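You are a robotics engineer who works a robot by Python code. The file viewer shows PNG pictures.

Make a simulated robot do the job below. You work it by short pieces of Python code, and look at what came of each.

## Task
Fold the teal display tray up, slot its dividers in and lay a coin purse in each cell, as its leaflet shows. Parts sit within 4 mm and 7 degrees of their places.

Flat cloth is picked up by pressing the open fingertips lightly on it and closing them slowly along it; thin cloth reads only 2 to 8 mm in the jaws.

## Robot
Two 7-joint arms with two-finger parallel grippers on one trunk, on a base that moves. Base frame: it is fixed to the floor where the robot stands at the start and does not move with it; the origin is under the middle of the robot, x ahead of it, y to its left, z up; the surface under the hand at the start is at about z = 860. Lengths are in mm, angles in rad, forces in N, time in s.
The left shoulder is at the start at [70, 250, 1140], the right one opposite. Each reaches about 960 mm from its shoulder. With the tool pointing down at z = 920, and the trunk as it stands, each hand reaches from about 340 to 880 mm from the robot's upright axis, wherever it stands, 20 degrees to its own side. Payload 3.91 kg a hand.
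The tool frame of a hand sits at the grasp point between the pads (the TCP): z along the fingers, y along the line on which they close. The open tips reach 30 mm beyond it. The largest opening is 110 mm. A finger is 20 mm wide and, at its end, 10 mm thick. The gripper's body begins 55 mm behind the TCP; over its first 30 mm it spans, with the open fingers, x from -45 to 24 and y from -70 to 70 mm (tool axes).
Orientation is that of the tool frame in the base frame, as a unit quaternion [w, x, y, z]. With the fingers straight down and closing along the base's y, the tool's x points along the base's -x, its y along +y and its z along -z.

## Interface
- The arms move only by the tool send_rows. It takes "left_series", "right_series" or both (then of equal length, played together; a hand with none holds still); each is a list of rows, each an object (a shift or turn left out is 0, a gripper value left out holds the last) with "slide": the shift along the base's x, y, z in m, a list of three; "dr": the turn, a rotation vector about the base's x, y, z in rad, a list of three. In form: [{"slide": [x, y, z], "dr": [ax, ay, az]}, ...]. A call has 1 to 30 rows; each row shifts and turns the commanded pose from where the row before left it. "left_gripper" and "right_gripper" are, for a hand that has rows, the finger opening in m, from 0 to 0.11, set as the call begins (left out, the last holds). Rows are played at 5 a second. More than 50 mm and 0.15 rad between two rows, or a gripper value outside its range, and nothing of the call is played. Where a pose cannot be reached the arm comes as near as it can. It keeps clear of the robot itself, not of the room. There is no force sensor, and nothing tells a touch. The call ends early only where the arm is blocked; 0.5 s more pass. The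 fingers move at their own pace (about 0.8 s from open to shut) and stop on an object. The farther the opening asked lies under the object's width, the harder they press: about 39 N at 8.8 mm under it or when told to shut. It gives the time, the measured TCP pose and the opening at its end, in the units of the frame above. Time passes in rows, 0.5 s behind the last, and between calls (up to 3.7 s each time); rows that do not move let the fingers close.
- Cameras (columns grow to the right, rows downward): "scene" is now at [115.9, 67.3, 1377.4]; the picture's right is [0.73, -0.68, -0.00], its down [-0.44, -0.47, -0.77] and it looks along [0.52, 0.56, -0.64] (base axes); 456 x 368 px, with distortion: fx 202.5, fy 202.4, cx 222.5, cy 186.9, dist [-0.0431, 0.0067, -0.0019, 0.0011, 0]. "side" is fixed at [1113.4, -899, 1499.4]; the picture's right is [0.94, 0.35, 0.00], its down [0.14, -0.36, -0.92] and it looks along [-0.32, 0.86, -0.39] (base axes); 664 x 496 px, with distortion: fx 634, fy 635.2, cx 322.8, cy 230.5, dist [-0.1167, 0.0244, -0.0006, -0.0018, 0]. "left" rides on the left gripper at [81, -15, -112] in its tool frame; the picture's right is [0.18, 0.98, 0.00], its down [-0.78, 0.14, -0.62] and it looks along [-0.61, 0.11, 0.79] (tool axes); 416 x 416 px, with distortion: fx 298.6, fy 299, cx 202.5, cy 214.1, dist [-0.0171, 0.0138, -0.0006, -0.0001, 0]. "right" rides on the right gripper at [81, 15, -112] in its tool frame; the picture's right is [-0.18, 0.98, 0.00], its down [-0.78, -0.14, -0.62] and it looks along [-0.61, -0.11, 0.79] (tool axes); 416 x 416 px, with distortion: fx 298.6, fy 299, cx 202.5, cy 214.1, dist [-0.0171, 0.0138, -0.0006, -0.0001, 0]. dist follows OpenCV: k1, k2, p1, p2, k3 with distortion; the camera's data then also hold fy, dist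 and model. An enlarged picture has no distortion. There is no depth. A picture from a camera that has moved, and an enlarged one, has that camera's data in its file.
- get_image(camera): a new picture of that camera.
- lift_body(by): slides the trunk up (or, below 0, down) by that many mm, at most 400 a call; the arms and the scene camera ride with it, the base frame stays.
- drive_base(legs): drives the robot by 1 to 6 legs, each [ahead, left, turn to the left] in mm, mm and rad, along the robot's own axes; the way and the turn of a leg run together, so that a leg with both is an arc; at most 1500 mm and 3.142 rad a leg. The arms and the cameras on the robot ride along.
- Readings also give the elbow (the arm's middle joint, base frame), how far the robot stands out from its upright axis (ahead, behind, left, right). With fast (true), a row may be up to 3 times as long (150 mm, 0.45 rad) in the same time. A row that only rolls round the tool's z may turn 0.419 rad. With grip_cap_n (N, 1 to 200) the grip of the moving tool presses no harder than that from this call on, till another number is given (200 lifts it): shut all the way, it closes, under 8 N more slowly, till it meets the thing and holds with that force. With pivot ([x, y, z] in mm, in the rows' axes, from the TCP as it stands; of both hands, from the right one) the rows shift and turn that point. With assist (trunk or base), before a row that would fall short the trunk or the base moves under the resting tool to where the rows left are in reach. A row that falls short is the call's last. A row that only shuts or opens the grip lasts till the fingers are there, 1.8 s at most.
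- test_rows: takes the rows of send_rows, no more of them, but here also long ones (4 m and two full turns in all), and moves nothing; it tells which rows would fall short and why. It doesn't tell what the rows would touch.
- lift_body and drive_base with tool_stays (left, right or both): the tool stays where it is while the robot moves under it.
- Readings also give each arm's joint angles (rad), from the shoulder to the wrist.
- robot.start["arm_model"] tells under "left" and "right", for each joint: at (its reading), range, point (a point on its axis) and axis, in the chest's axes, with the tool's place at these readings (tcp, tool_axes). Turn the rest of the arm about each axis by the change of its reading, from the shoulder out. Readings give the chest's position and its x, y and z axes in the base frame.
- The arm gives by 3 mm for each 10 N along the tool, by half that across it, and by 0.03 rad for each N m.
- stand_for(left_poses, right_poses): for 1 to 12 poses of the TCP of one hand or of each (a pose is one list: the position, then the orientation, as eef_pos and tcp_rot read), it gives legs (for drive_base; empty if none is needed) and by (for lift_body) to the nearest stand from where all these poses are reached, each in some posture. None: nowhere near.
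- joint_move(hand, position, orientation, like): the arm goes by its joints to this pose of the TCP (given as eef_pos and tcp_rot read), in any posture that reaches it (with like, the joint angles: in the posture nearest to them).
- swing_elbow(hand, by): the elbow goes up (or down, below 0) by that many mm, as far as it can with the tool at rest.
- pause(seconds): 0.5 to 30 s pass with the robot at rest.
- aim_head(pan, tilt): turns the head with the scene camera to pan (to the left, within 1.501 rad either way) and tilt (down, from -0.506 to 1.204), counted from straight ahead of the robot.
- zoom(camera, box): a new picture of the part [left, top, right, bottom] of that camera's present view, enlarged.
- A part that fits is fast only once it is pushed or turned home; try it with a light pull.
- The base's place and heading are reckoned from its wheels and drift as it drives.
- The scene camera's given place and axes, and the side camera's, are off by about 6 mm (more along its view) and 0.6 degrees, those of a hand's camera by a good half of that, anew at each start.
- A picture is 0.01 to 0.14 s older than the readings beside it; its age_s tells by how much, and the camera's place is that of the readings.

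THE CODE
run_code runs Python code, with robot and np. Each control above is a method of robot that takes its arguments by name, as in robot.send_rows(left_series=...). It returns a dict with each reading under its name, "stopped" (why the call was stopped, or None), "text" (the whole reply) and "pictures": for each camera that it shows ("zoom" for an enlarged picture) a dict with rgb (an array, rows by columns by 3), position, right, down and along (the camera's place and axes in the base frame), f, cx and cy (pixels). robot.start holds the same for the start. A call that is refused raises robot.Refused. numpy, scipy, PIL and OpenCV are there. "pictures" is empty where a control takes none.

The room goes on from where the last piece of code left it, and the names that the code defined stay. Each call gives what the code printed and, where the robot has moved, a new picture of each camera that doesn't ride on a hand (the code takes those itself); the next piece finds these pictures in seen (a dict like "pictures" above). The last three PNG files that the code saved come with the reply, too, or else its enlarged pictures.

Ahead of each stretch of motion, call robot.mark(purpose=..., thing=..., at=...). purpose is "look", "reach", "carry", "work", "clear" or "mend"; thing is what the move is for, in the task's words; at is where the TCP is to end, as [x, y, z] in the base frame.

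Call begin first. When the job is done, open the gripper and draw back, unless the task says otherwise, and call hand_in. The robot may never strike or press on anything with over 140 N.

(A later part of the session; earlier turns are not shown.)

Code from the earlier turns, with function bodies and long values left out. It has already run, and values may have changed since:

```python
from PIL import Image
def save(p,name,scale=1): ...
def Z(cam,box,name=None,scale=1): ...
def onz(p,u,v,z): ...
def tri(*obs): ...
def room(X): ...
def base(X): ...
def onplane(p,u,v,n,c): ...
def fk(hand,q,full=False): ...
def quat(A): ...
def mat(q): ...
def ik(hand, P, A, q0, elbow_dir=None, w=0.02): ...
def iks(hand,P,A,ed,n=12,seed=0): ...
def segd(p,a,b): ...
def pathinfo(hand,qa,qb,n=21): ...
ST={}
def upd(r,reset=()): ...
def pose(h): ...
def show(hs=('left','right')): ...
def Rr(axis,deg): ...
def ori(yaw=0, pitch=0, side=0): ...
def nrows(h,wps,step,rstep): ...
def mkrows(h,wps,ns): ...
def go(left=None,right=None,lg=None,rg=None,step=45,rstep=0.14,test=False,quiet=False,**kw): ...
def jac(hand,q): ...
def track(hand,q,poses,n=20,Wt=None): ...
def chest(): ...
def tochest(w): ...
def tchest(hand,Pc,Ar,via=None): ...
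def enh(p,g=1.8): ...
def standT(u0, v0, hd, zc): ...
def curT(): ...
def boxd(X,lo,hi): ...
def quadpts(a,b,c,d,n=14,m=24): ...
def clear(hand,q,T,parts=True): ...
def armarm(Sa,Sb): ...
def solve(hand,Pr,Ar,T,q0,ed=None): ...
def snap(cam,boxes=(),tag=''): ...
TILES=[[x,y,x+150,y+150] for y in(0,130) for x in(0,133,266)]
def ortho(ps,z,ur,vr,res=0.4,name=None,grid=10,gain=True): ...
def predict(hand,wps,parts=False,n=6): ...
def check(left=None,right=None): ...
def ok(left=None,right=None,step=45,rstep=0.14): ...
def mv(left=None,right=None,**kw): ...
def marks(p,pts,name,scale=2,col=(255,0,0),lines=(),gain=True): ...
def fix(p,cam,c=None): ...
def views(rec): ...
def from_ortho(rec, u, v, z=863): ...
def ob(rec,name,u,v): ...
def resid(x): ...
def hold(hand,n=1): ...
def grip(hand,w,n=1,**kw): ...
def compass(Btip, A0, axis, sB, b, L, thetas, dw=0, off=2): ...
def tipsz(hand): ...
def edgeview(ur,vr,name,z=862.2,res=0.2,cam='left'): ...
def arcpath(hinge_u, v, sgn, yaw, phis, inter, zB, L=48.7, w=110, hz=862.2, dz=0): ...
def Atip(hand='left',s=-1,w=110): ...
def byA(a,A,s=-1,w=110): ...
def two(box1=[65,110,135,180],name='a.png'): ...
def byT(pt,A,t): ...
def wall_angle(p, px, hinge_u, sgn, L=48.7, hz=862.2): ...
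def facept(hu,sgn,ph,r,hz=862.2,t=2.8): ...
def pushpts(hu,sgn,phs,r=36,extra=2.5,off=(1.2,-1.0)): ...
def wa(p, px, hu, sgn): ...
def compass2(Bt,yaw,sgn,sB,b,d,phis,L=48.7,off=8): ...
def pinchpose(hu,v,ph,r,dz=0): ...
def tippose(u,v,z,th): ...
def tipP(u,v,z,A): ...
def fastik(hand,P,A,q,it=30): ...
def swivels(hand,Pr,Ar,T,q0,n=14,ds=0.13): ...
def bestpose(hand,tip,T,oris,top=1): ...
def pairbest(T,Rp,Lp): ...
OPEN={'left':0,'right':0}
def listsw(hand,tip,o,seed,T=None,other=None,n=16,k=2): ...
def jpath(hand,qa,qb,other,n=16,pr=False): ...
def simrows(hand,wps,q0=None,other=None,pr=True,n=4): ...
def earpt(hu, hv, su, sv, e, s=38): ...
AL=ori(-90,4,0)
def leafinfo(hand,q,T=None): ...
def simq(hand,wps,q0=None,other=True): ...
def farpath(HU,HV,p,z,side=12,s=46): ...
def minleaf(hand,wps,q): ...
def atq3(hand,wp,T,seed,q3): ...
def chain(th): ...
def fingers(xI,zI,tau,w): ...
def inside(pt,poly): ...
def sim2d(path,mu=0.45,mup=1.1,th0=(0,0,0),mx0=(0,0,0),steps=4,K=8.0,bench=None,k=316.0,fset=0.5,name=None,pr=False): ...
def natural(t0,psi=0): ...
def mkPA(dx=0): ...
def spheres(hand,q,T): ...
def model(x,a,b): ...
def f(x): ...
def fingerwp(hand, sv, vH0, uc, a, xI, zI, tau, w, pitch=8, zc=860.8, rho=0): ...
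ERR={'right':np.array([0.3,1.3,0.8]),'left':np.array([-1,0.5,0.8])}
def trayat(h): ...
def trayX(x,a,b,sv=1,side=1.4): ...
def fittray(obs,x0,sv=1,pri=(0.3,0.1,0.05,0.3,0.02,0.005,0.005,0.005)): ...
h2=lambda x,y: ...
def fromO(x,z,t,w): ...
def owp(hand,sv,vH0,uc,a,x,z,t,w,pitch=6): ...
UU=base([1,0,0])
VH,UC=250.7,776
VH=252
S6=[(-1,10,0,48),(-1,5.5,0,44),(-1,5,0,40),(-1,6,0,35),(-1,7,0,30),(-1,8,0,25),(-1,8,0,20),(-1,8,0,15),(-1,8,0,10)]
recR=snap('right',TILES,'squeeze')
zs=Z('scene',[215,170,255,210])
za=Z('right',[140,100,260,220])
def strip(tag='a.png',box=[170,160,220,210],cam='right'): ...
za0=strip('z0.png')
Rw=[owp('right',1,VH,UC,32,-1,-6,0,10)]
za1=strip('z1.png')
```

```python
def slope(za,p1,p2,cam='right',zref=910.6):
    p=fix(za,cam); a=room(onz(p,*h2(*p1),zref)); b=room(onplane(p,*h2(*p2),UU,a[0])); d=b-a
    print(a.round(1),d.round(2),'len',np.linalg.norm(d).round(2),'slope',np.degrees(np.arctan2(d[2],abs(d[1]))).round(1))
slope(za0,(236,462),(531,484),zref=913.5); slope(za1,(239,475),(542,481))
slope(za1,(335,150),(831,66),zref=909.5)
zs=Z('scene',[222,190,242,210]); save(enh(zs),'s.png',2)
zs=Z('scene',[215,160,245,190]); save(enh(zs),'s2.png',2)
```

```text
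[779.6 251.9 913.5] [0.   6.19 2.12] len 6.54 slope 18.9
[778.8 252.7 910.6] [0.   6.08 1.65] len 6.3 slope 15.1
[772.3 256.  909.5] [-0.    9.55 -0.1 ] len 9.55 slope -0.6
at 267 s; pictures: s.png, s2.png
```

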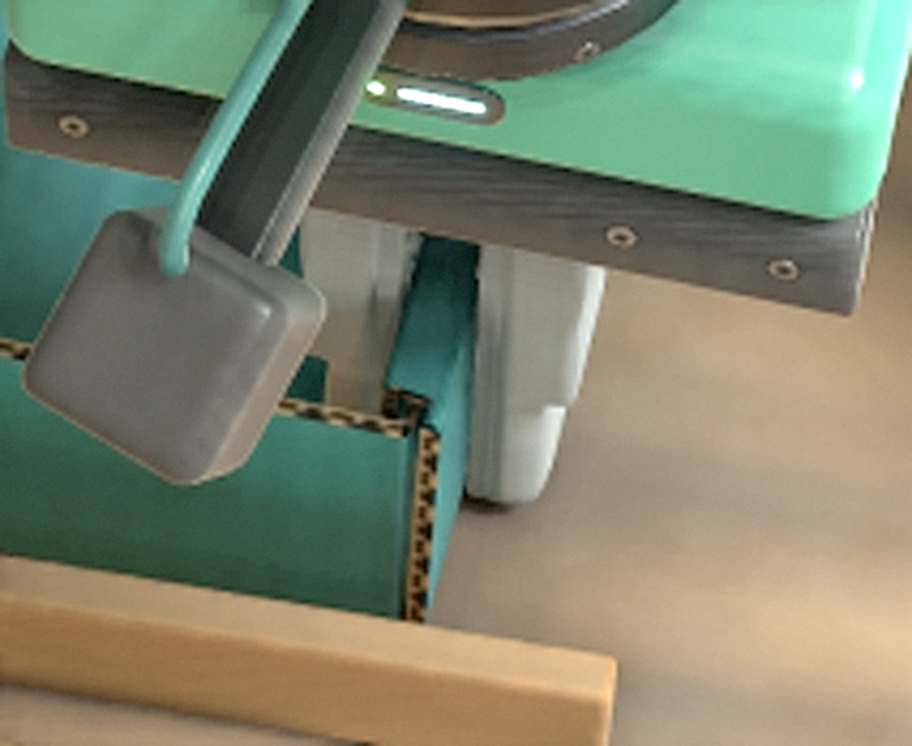

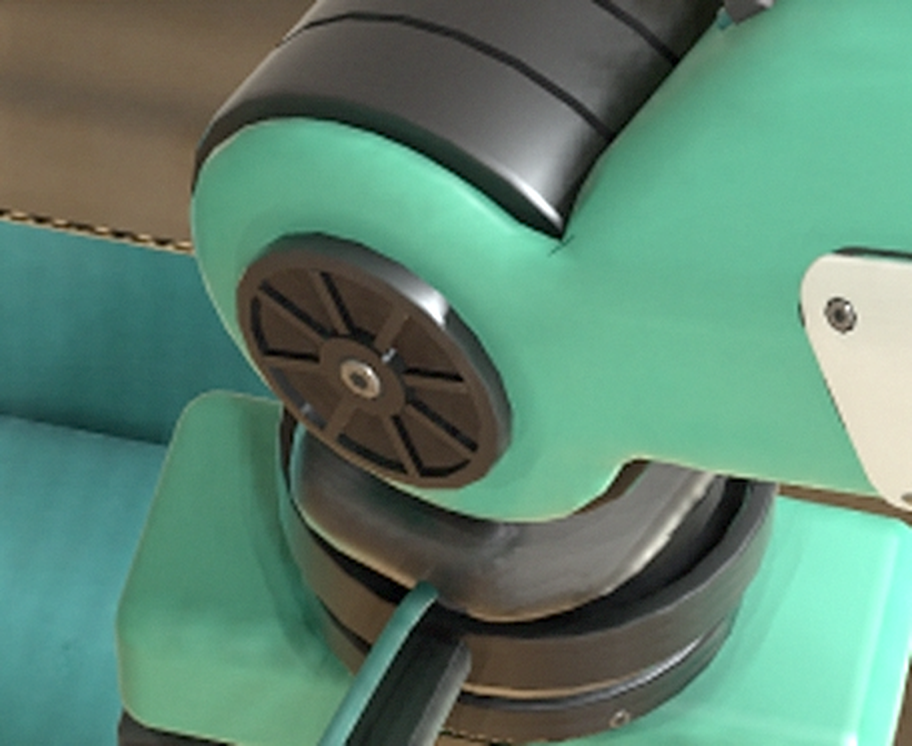

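```python
Rw=[owp('right',1,VH,UC,32,-1,-11.5,0,10)]
mv(right=Rw,step=3); print(tipsz('right'))
za2=strip('a.png')
```

```text
right tcp [806.  256.7 895. ] err [ 1.9  2.3 16.4] rot [ 0.4  0.1 -0. ] open 8.9 elbow [ 633.  -46. 1239.] q [ 1.43 -0.13 -2.01  1.09  1.54 -1.09  1.21]
t 267.7 chest [ 188.  164. 1302.] stopped None
[array([809.08, 252.4 , 865.13]), array([809.08, 261.3 , 865.19])]
at 268 s; pictures: scene, side, a.png
```

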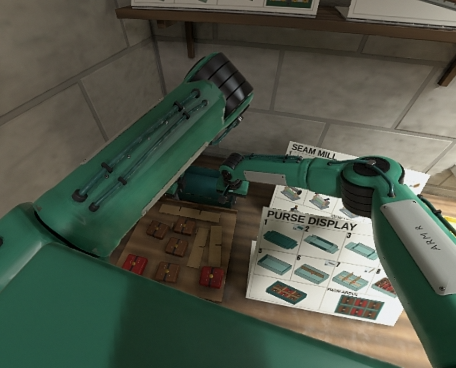

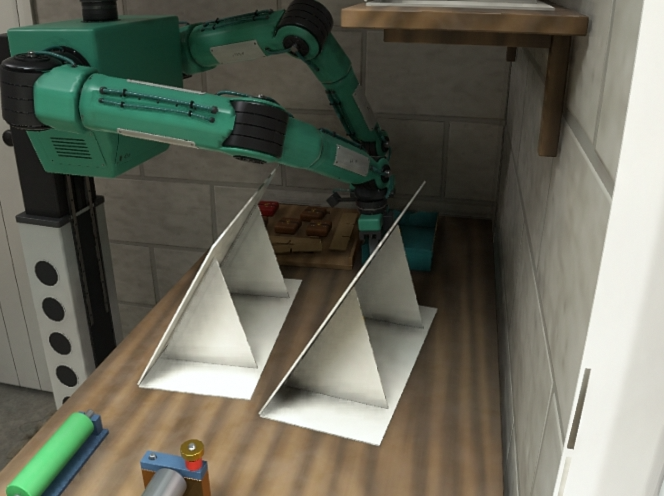

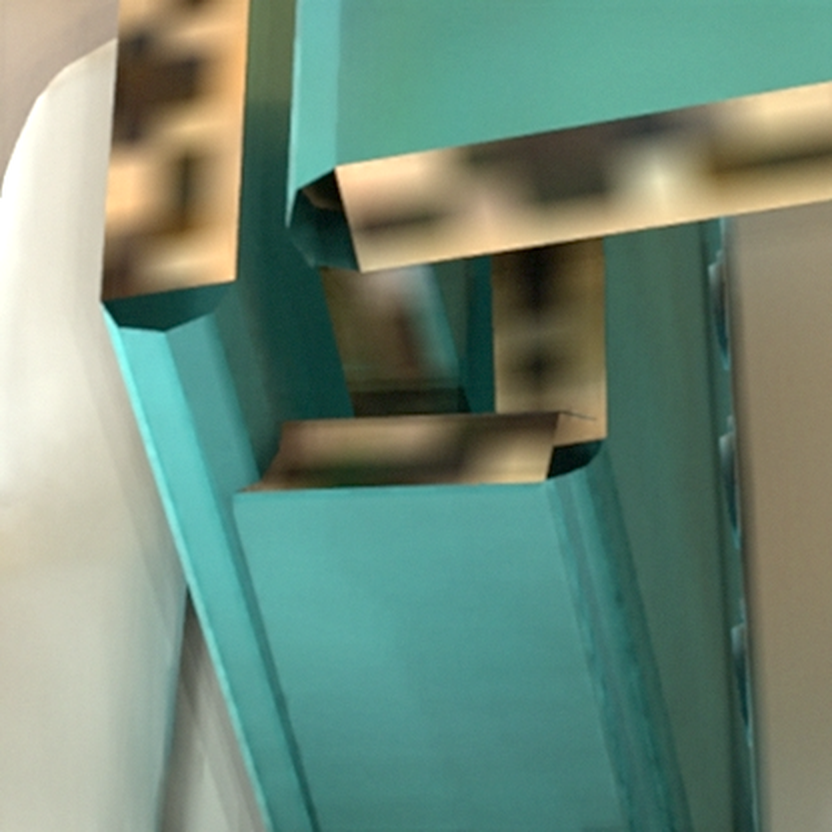

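```python
Rw=[owp('right',1,VH,UC,32,-1,-9,0,10)]
mv(right=Rw,rg=0,grip_cap_n=11,step=1.5); print(tipsz('right'))
za2=strip('a.png')
```

```text
right tcp [806.  256.7 895. ] err [ 1.9  2.3 13.9] rot [0.3 0.  0.1] open 9.1 elbow [ 633.  -46. 1239.] q [ 1.43 -0.13 -2.01  1.09  1.54 -1.09  1.21]
t 268.3 chest [ 188.  164. 1302.] stopped None
[array([809.14, 252.24, 865.14]), array([809.13, 261.34, 865.18])]
at 268 s; pictures: scene, side, a.png
```

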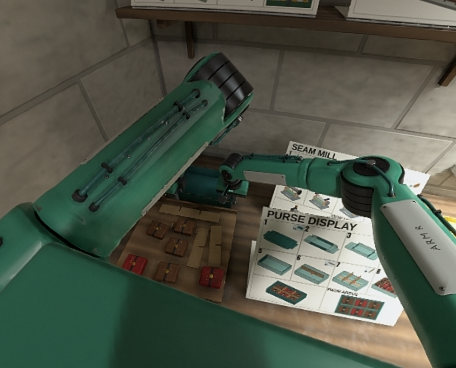

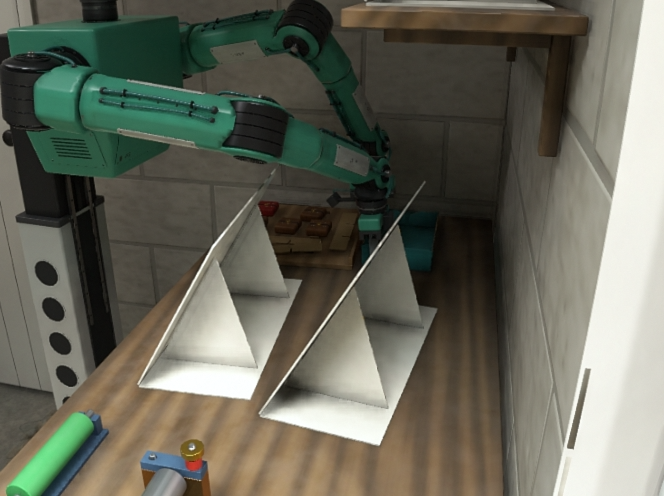

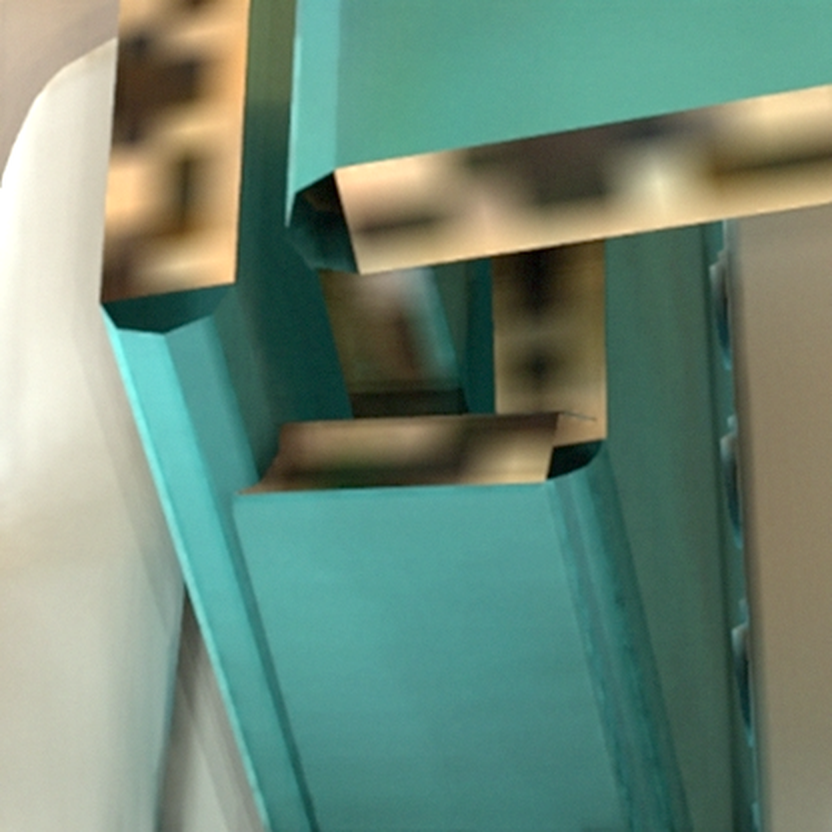

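```python
mv(right=[owp('right',1,VH,UC,32,-1,4,0,10)],quiet=True)
mv(right=[owp('right',1,VH,UC,32,-4,7,0,17)],rg=17,grip_cap_n=200); print(tipsz('right'))
za3=strip('a.png',[165,150,225,210])
recR=snap('right',TILES,'released'); save(enh(recR['full']),'r.png',2)
```

```text
right tcp [804.3 256.1 897.4] err [0.2 1.2 0.3] rot [-0.2  0.2  0.1] open 17.1 elbow [ 632.  -50. 1243.] q [ 1.45 -0.12 -2.01  1.11  1.53 -1.1   1.23]
t 269.7 chest [ 192.  165. 1300.] stopped None
[array([807.37, 247.44, 867.59]), array([807.35, 264.54, 867.53])]
at 270 s; pictures: scene, side, a.png, r.png
```

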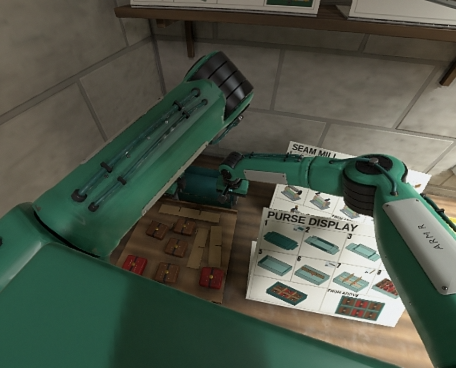

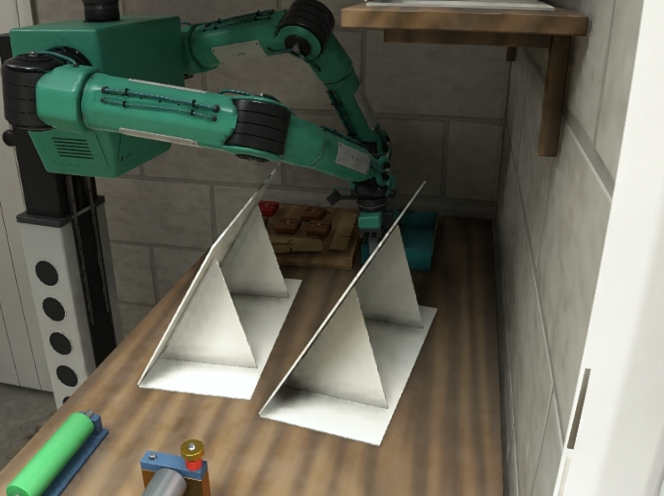

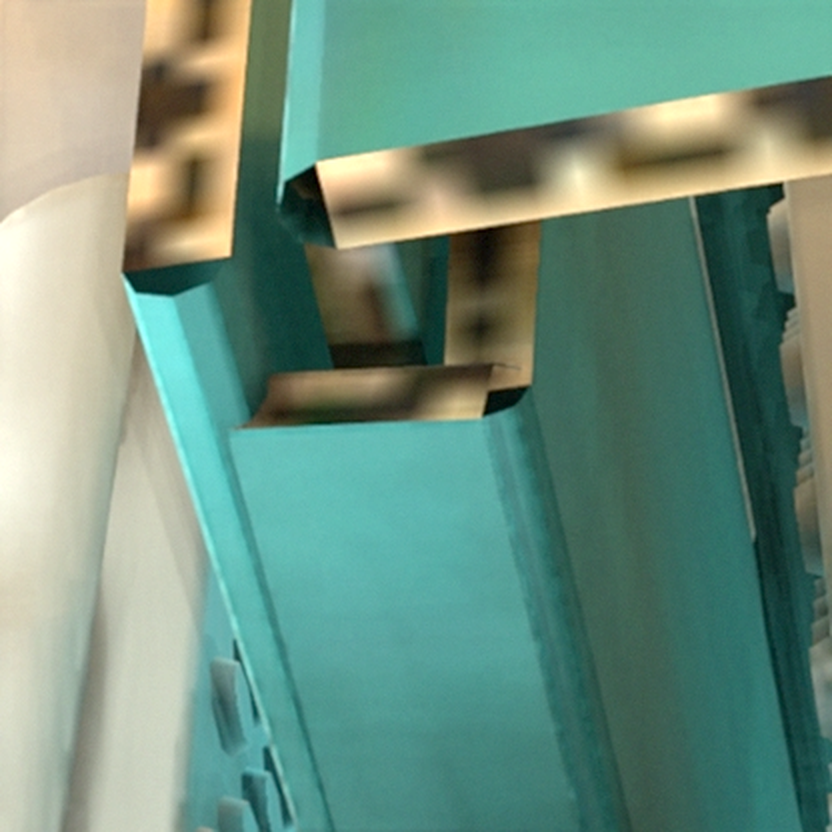

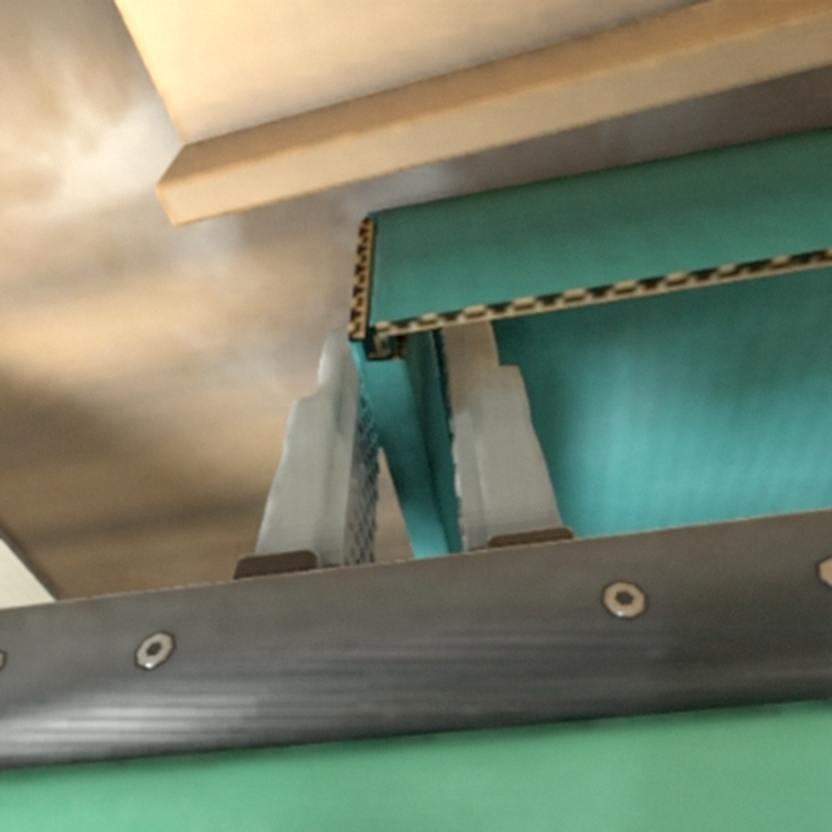

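```python
VH=253
mv(right=[owp('right',1,VH,UC,34,-5,58,0,17)],step=30,quiet=True)
OPEN['right']=0
Rw=[fingerwp('right',1,VH,UC,45,10.5,58,0,0,pitch=4)+(4,),fingerwp('right',1,VH,UC,45,10.5,39,0,0,pitch=4)+(5,)]
robot.mark(purpose='work',thing='tabs of the right end into their slots',at=list(base(fingerwp('right',1,VH,UC,45,10.5,50,0,0,pitch=4)[0])))
mv(right=Rw,rg=0); print(tipsz('right'))
recR=snap('right',TILES,'pressed'); save(enh(recR['full']),'r.png',2)
za4=strip('a.png',[160,40,240,160])
```

```text
right tcp [819.  264.1 938.4] err [0.9 2.2 9.2] rot [-0.2 -0.6  0.1] open 0.0 elbow [ 636.  -38. 1262.] q [ 1.48 -0.14 -1.95  1.06  1.6  -1.18  1.16]
t 272.4 chest [ 191.  166. 1301.] stopped None
[array([821.39, 263.97, 908.5 ]), array([821.39, 263.97, 908.5 ])]
at 272 s; pictures: scene, side, r.png, a.png
```

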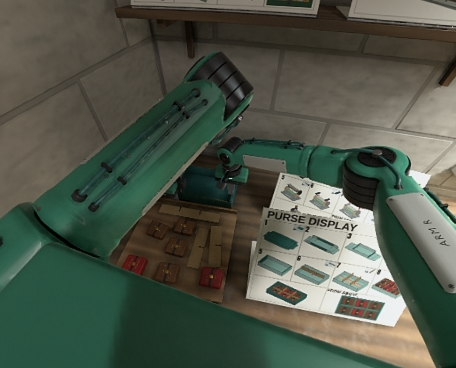

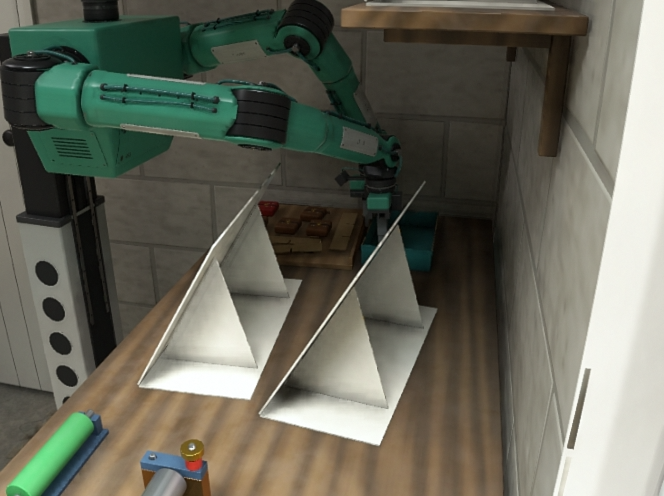

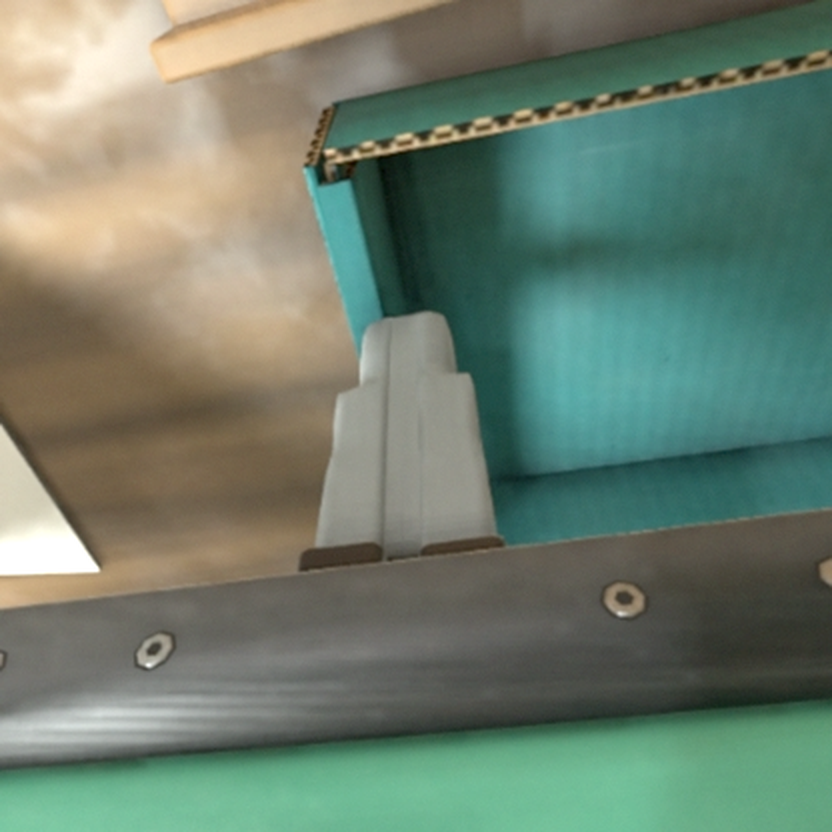

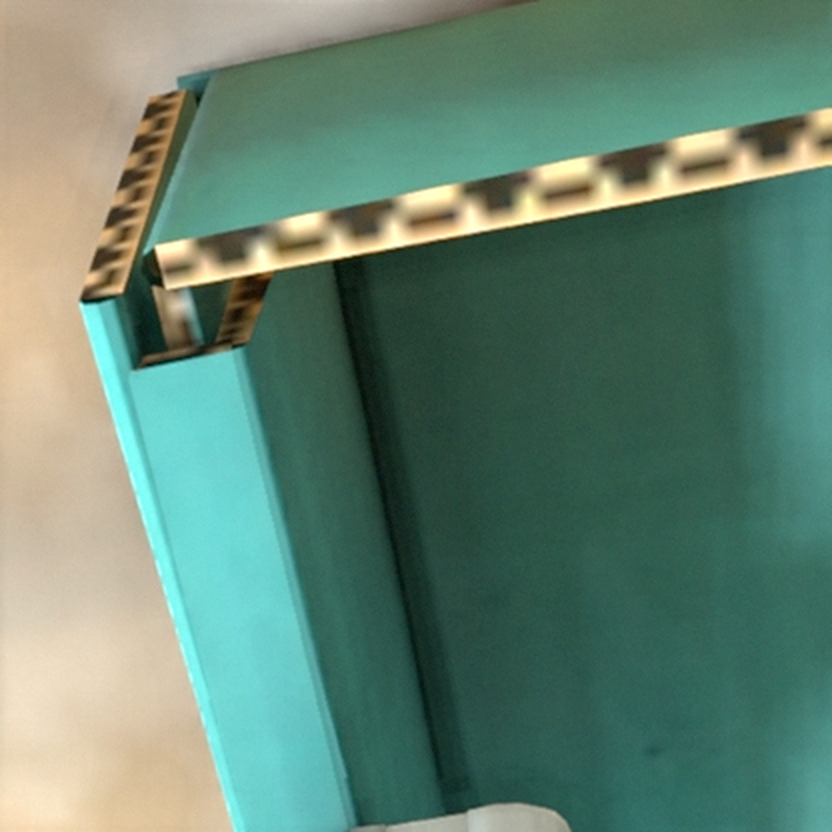

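```python
qL=np.array(ST['left_joint angles']); qR=np.array(ST['right_joint angles'])
OPEN['left']=75; OPEN['right']=9
HL=440; UC=776
Lk=[owp('left',-1,HL,UC,32,x,z,t,w) for x,z,t,w in [(-107,2,12,75),(-60,58,13,75),(-21,8,12,75),(-54,3,15,75),(1,41,25,75),(-1,12,0,50),(-1,12,0,9)]]
Rk=tipP(801,HL-255.3+3.5,877,ori(0,8,0))
for st in [(186,164,-3.7,1300),(186,164,-8,1300),(186,164,-11,1300),(186,164,-14,1300)]:
    T=standT(st[0],st[1],np.radians(st[2]),st[3]); r_=atq3('right',Rk,T,qR,-2.0); out=[]
    for k in Lk:
        ls=swivels('left',k[0],k[1],T,np.array([1.7,-0.35,2.35,1.6,1.5,0.9,2.1]),8,0.1); l=max(ls,key=lambda x:x[4]); out.append((round(l[4],2),round(l[3]['side']),round(armarm(l[2],r_[2]))))
    print(st,leafinfo('right',r_[1],T),[tuple(float(v) for v in o) for o in out])
```

```text
(186, 164, -3.7, 1300) L1 34(6) L2 22(11) [(0.18, 11.0, 156.0), (0.12, 54.0, 156.0), (0.06, 97.0, 116.0), (0.13, 52.0, 146.0), (0.1, 69.0, 104.0), (-0.0, 132.0, 88.0), (0.01, 112.0, 104.0)]
(186, 164, -8, 1300) L1 29(6) L2 22(11) [(0.24, 11.0, 151.0), (0.17, 54.0, 156.0), (0.12, 97.0, 115.0), (0.19, 52.0, 133.0), (0.14, 69.0, 104.0), (0.03, 132.0, 81.0), (0.07, 112.0, 95.0)]
(186, 164, -11, 1300) L1 22(6) L2 22(11) [(0.28, 11.0, 133.0), (0.2, 54.0, 156.0), (0.14, 97.0, 103.0), (0.21, 52.0, 120.0), (0.19, 69.0, 104.0), (0.07, 132.0, 79.0), (0.09, 112.0, 87.0)]
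(186, 164, -14, 1300) L1 14(6) L2 22(11) [(0.31, 11.0, 126.0), (0.25, 54.0, 151.0), (0.2, 97.0, 100.0), (0.26, 52.0, 115.0), (0.22, 69.0, 104.0), (0.11, 132.0, 71.0), (0.14, 112.0, 85.0)]
at 272 s; pictures: none, as the robot has not moved
```

```python
AE=ori(0,8,0); VE=256.4
robot.mark(purpose='reach',thing='right end wall of the teal tray, to hold it',at=list(base(tipP(801,VE,877,AE)[0])))
OPEN['right']=26; OPEN['left']=24
Rw=[fingerwp('right',1,VH,UC,45,10.5,57,0,0,pitch=4)+(10,)]
Lw=[tipP(770,473.5,924,AL)+(30,)]
mv(left=Lw,right=Rw,quiet=True)
recR=snap('right',TILES,'rightend'); za5=strip('a.png',[160,40,240,160])
OPEN['left']=75
Rw=[tipP(799,VE-1.5,919,AE),tipP(801,VE-1.5,877,AE)+(14,)]
Lw=[tipP(790,480,934,ori(-45,5,-4)),owp('left',-1,440,UC,32,-105,60,12,75)]
check(left=Lw,right=Rw); print(ok(left=Lw,right=Rw))
```

```text
left q_end [ 1.86 -0.19  2.43  1.64  1.47  0.94  1.89] {'side': 13}
right q_end [ 1.47 -0.11 -2.01  1.18  1.49 -1.09  1.29] {'leaf': 37}
arm-arm 88
True
at 273 s; pictures: scene, side, a.png
```

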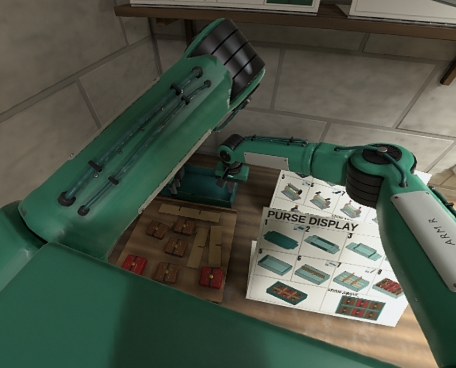

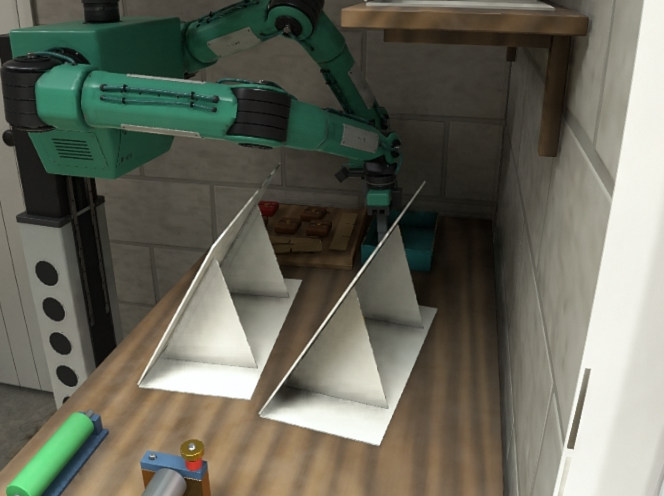

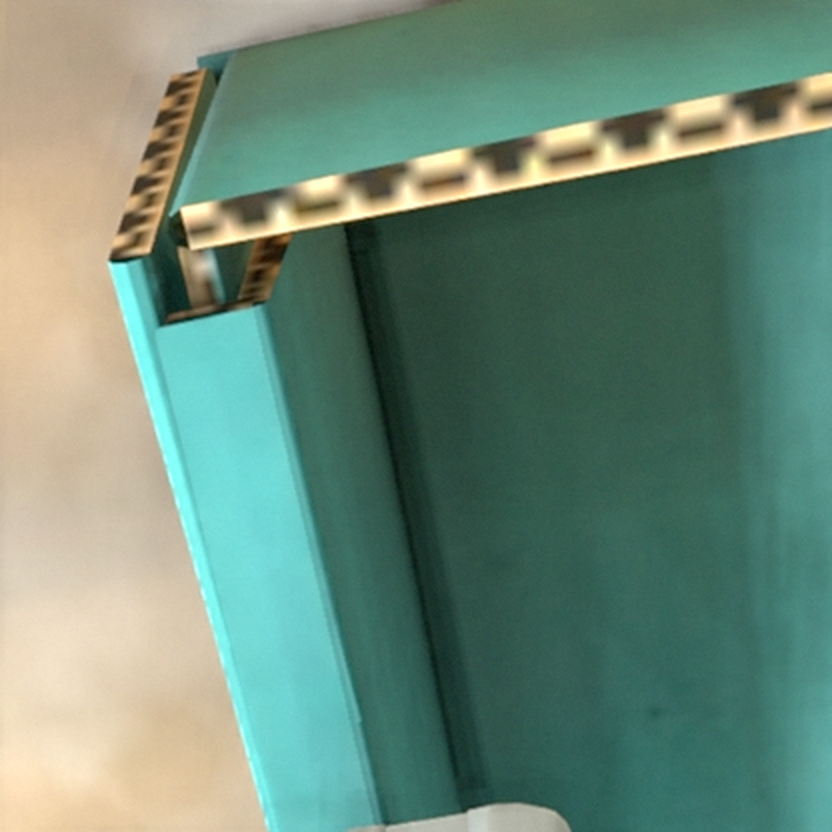

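```python
Rw=[tipP(799,VE-1.5,920,AE)+(12,),tipP(801,VE-1.5,877,AE)+(14,)]
mv(left=Lw,right=Rw,lg=75,rg=26,grip_cap_n=200,quiet=True)
grip('right',0); OPEN['right']=9
VR=VE-1.5-68
Rw=[tipP(801,VR+30,884,AE),tipP(801,VR,893,AE),tipP(801,VR,893,AE)]
Lw=[owp('left',-1,440,UC,32,-107,58,12,75),owp('left',-1,440,UC,32,-108,45,12,75),owp('left',-1,440,UC,32,-109,20,12,75)]
simq('right',Rw[1:2]); check(left=Lw,right=Rw)
robot.mark(purpose='reach',thing='left end flap of the teal tray',at=list(base(owp('left',-1,440,UC,32,-108,2,12,75)[0])))
mv(left=Lw,right=Rw,step=25)
recL=snap('left',TILES,'leftflap'); save(enh(recL['full']),'l.png',2)
b=ortho(views(recL),876,(750,900),(400,580),0.2,'b.png'); print(tipsz('left'))
```

```text
right tcp [795.8 255.8 905.9] err [-1.   0.9 -0.8] rot [ 0.1 -0.1 -0.1] open 8.8 elbow [ 635.  -53. 1254.] q [ 1.48 -0.11 -2.02  1.19  1.5  -1.08  1.3 ]
t 276.8 chest [ 192.  166. 1299.] stopped None
   [797. 187. 923.] [ 1.53  0.05 -2.04  1.35  1.49 -1.06  1.3 ] el [ 640. -118. 1275.] L1 50(6) L2 28(11) {} aa 197
left q_end [ 1.79 -0.16  2.45  1.59  1.51  0.91  1.86] {'side': 9}
right q_end [ 1.53  0.05 -2.04  1.35  1.49 -1.06  1.3 ] {'leaf': 28}
arm-arm 140
left tcp [805.  519.3 916.6] err [-0.8  1.3 -0.4] rot [-0.6  0.1  0. ] open 74.8 elbow [ 656.  321. 1361.] q [ 1.77 -0.19  2.4   1.61  1.55  0.96  1.84]
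right tcp [797.1 189.6 924.3] err [0.2 2.7 1.6] rot [-0.1  0.1 -0. ] open 8.8 elbow [ 635. -119. 1278.] q [ 1.54  0.06 -2.03  1.37  1.49 -1.07  1.31]
t 278.5 chest [ 193.  165. 1296.] stopped None
[array([808.14, 476.25, 895.67]), array([808.08, 549.24, 879.3 ])]
at 278 s; pictures: scene, side, l.png, b.png
```

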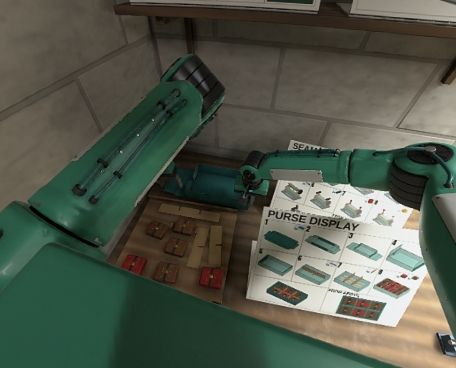

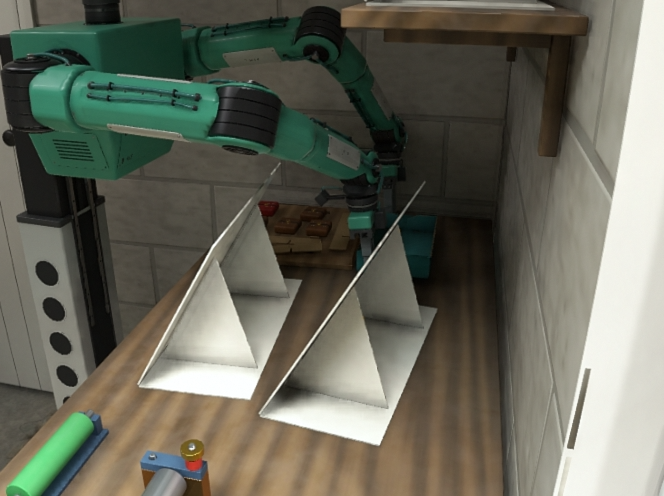

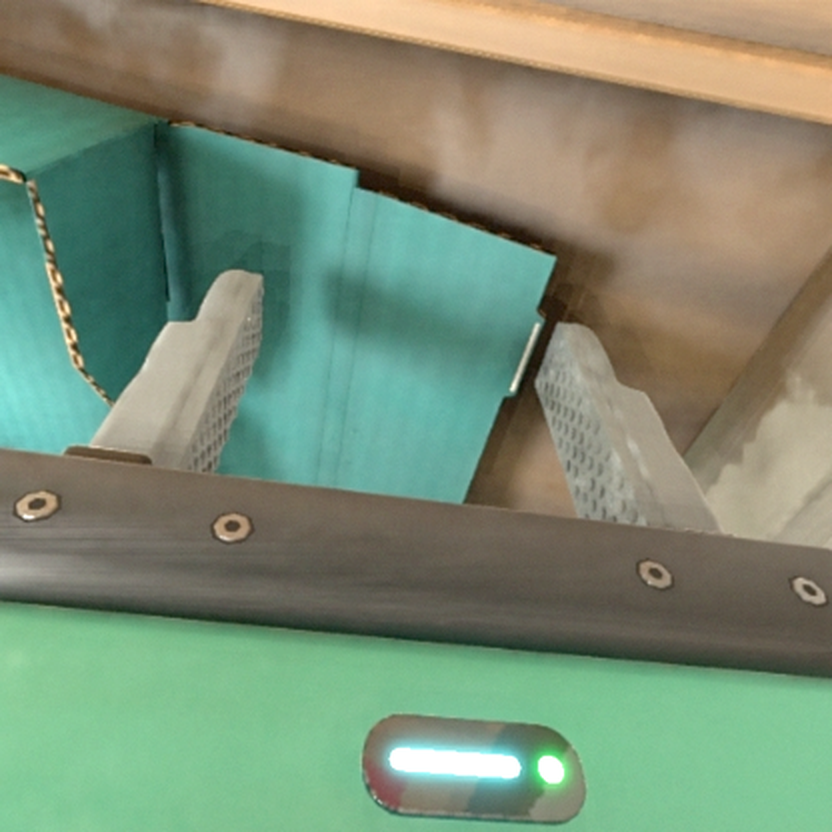

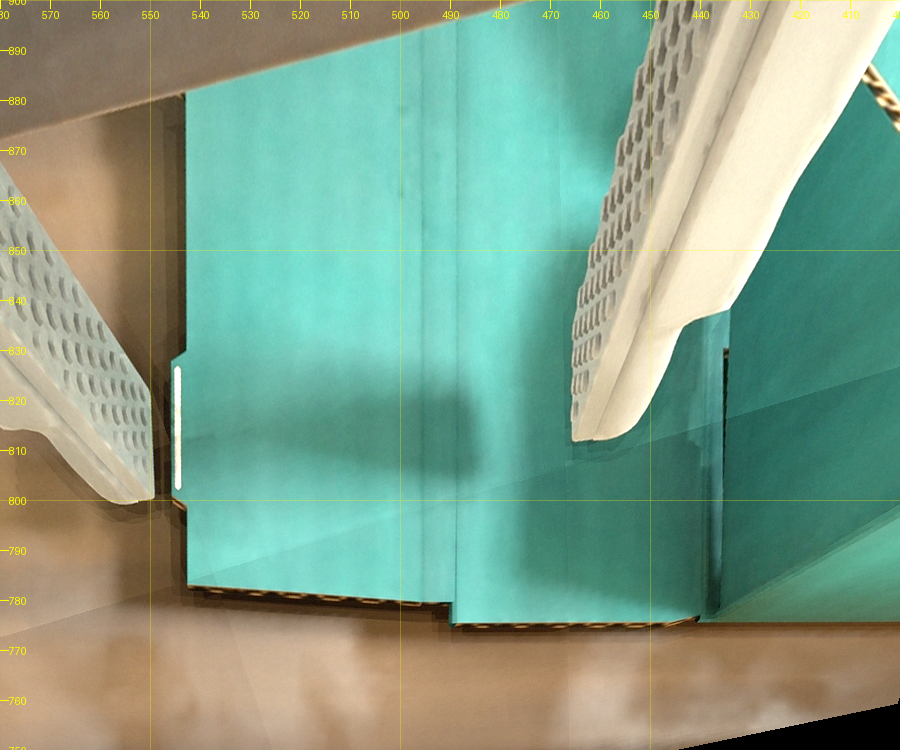

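```python
ERR['left']=np.array([-0.8,1.0,-0.2]); UC=775.5; H0L=441.2
S7=[(-105,-11,17,0),(-99.5,-11,17,0),(-98,-3,11,0),(-95.5,10,4,0),(-91,24,0,0),(-82.5,38,0,0),(-71,49,0,8),(-57,57,0,18)]
def lwp(x,z,h,dv,t=12,w=75,a=32):
    return fingerwp('left',-1,H0L+dv,UC,a,*fromO(x,z,t,w)[:3],w,pitch=6,zc=860.8+h)
Lw=[lwp(*s) for s in S7]; Rw=[tipP(801,VR+dv,(893-17+h) if h>0 else 875,AE) for x,z,h,dv in S7]
check(left=Lw,right=Rw)
robot.mark(purpose='work',thing='left end flap of the teal tray',at=list(base(Lw[-1][0])))
mv(left=Lw,right=Rw,step=12)
recL=snap('left',TILES,'leftflap'); save(enh(recL['full']),'l.png',2); print(tipsz('left'))
```

```text
left q_end [ 1.85 -0.28  2.4   1.67  1.53  0.97  1.9 ] {'side': 8}
right q_end [ 1.5   0.   -2.04  1.3   1.48 -1.06  1.3 ] {'leaf': 21}
arm-arm 155
left tcp [802.9 484.7 955.5] err [-2.3  0.   0.5] rot [0.2 0.2 0.1] open 75.1 elbow [ 641.  286. 1391.] q [ 1.85 -0.29  2.4   1.69  1.54  0.98  1.9 ]
right tcp [797.5 204.4 907. ] err [ 0.6 -0.5  2.3] rot [-0.1 -0.  -0. ] open 8.8 elbow [ 638. -101. 1265.] q [ 1.51  0.01 -2.04  1.31  1.48 -1.06  1.31]
t 280.8 chest [ 192.  166. 1296.] stopped None
[array([806.  , 441.86, 933.99]), array([805.88, 515.36, 918.59])]
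at 281 s; pictures: scene, side, l.png
```

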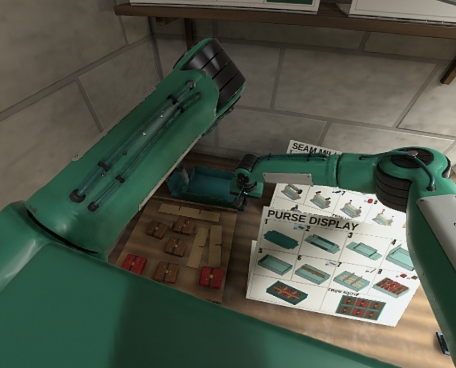

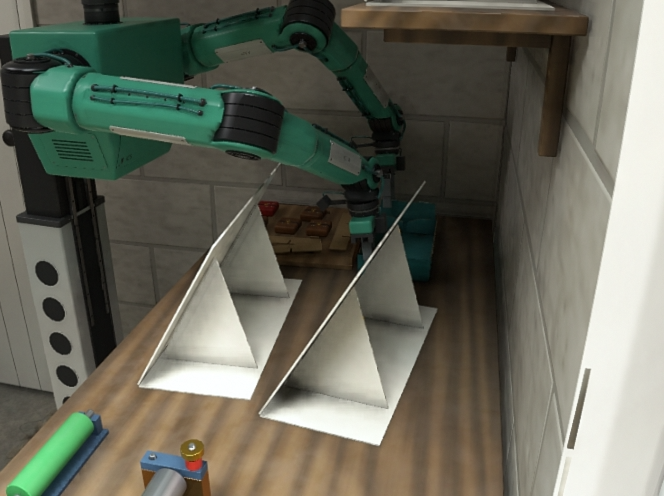

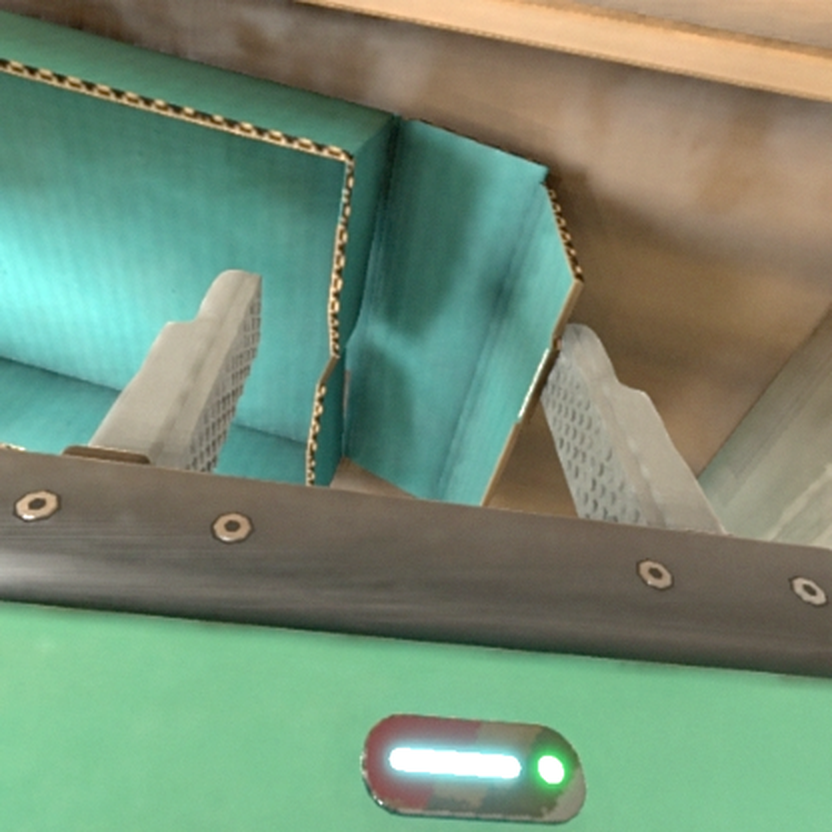

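```python
pf=fix(recL['full'],'left')
wt=room(onplane(pf,*h2(350,157),UU,772)); print('wall top',wt, room(onz(pf,*h2(350,157),909.5)))
print('H0',room(onz(pf,*h2(400,119),860.8)),room(onplane(pf,*h2(400,119),UU,775.5)))
print('H1',room(onplane(pf,*h2(548,170),UU,774.1)),'corner',room(onplane(pf,*h2(578,282),UU,780.5)),'tab',room(onplane(pf,*h2(555,352),UU,797.5)))
za=Z('left',[245,120,325,230]); save(enh(za),'a.png',2)
zs=Z('scene',[155,160,205,205]); save(enh(zs),'s.png',2)
```

```text
wall top [772.   455.12 913.51] [773.52 454.11 909.5 ]
H0 [776.54 456.43 860.8 ] [775.5  457.05 864.25]
H1 [774.1  504.17 878.75] corner [780.5  515.64 928.06] tab [797.5  516.36 932.55]
at 281 s; pictures: a.png, s.png
```

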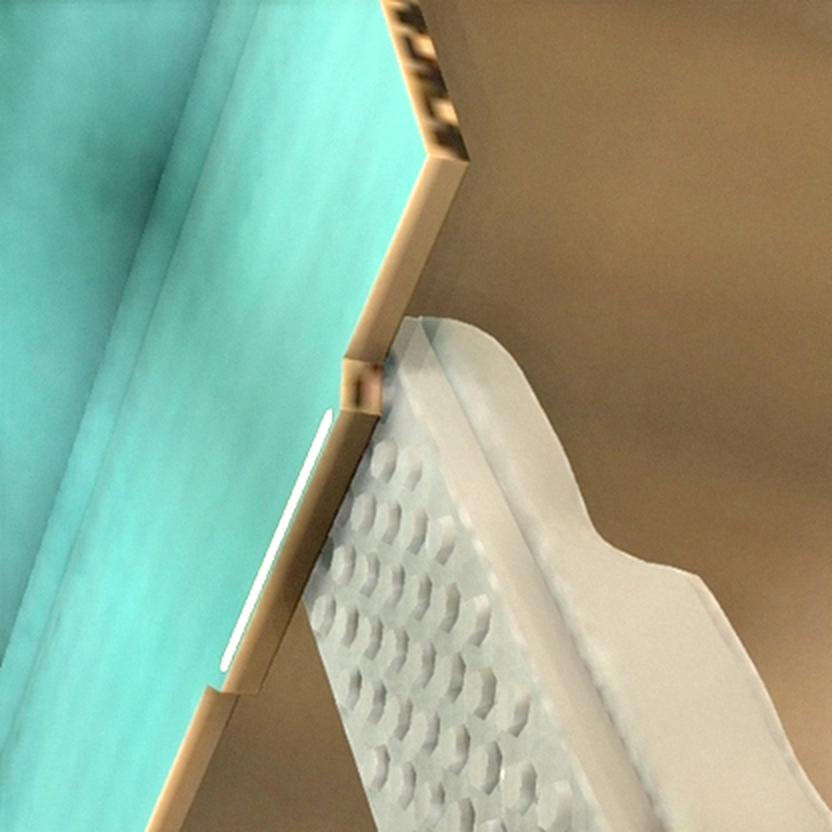

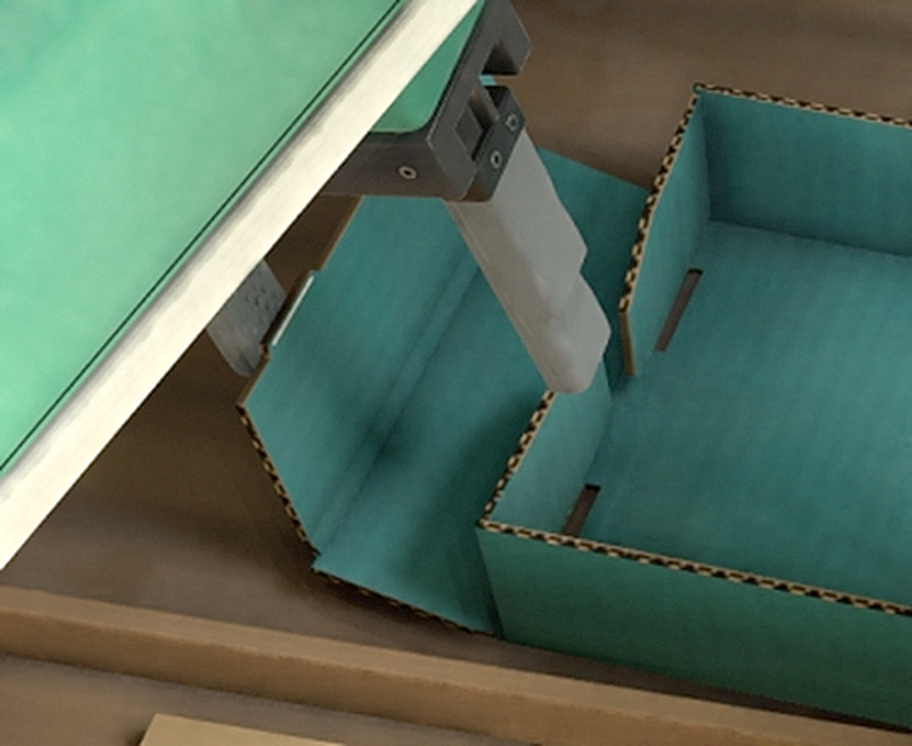

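```python
H0L=438.7; UC=776
S8=[(-46,55,0,28),(-38,49,0,30),(-32,40,0,30),(-27,30,0,30),(-24,20,0,30),(-22.5,12,0,30),(-22.5,8,0,30)]
Lw=[lwp(*s) for s in S8]; Rw=[tipP(801,VR+dv,875,AE) for x,z,h,dv in S8]
check(left=Lw,right=Rw)
robot.mark(purpose='work',thing='left inner end panel of the teal tray',at=list(base(Lw[-1][0])))
mv(left=Lw,right=Rw,step=14)
recL=snap('left',TILES,'leftflat'); save(enh(recL['full']),'l.png',2); print(tipsz('left'))
b=ortho(views(recL),862.2,(760,860),(440,540),0.125,'b.png')
```

```text
left q_end [ 1.77 -0.3   2.44  1.63  1.6   0.91  1.9 ] {'side': 42}
right q_end [ 1.5  -0.02 -2.04  1.27  1.49 -1.06  1.3 ] {'leaf': 38}
arm-arm 118
left tcp [804.6 458.4 908.3] err [-1.  -1.3  2.3] rot [-0.   0.4  0. ] open 74.7 elbow [ 646.  273. 1360.] q [ 1.77 -0.31  2.44  1.64  1.6   0.92  1.9 ]
right tcp [797.3 216.2 907.5] err [ 0.5 -0.7  2.8] rot [ 0.  -0.  -0.1] open 8.8 elbow [ 640.  -88. 1259.] q [ 1.5  -0.02 -2.03  1.28  1.48 -1.07  1.31]
t 282.7 chest [ 191.  165. 1297.] stopped None
[array([807.65, 415.65, 886.9 ]), array([807.51, 488.71, 871.3 ])]
at 283 s; pictures: scene, side, l.png, b.png
```

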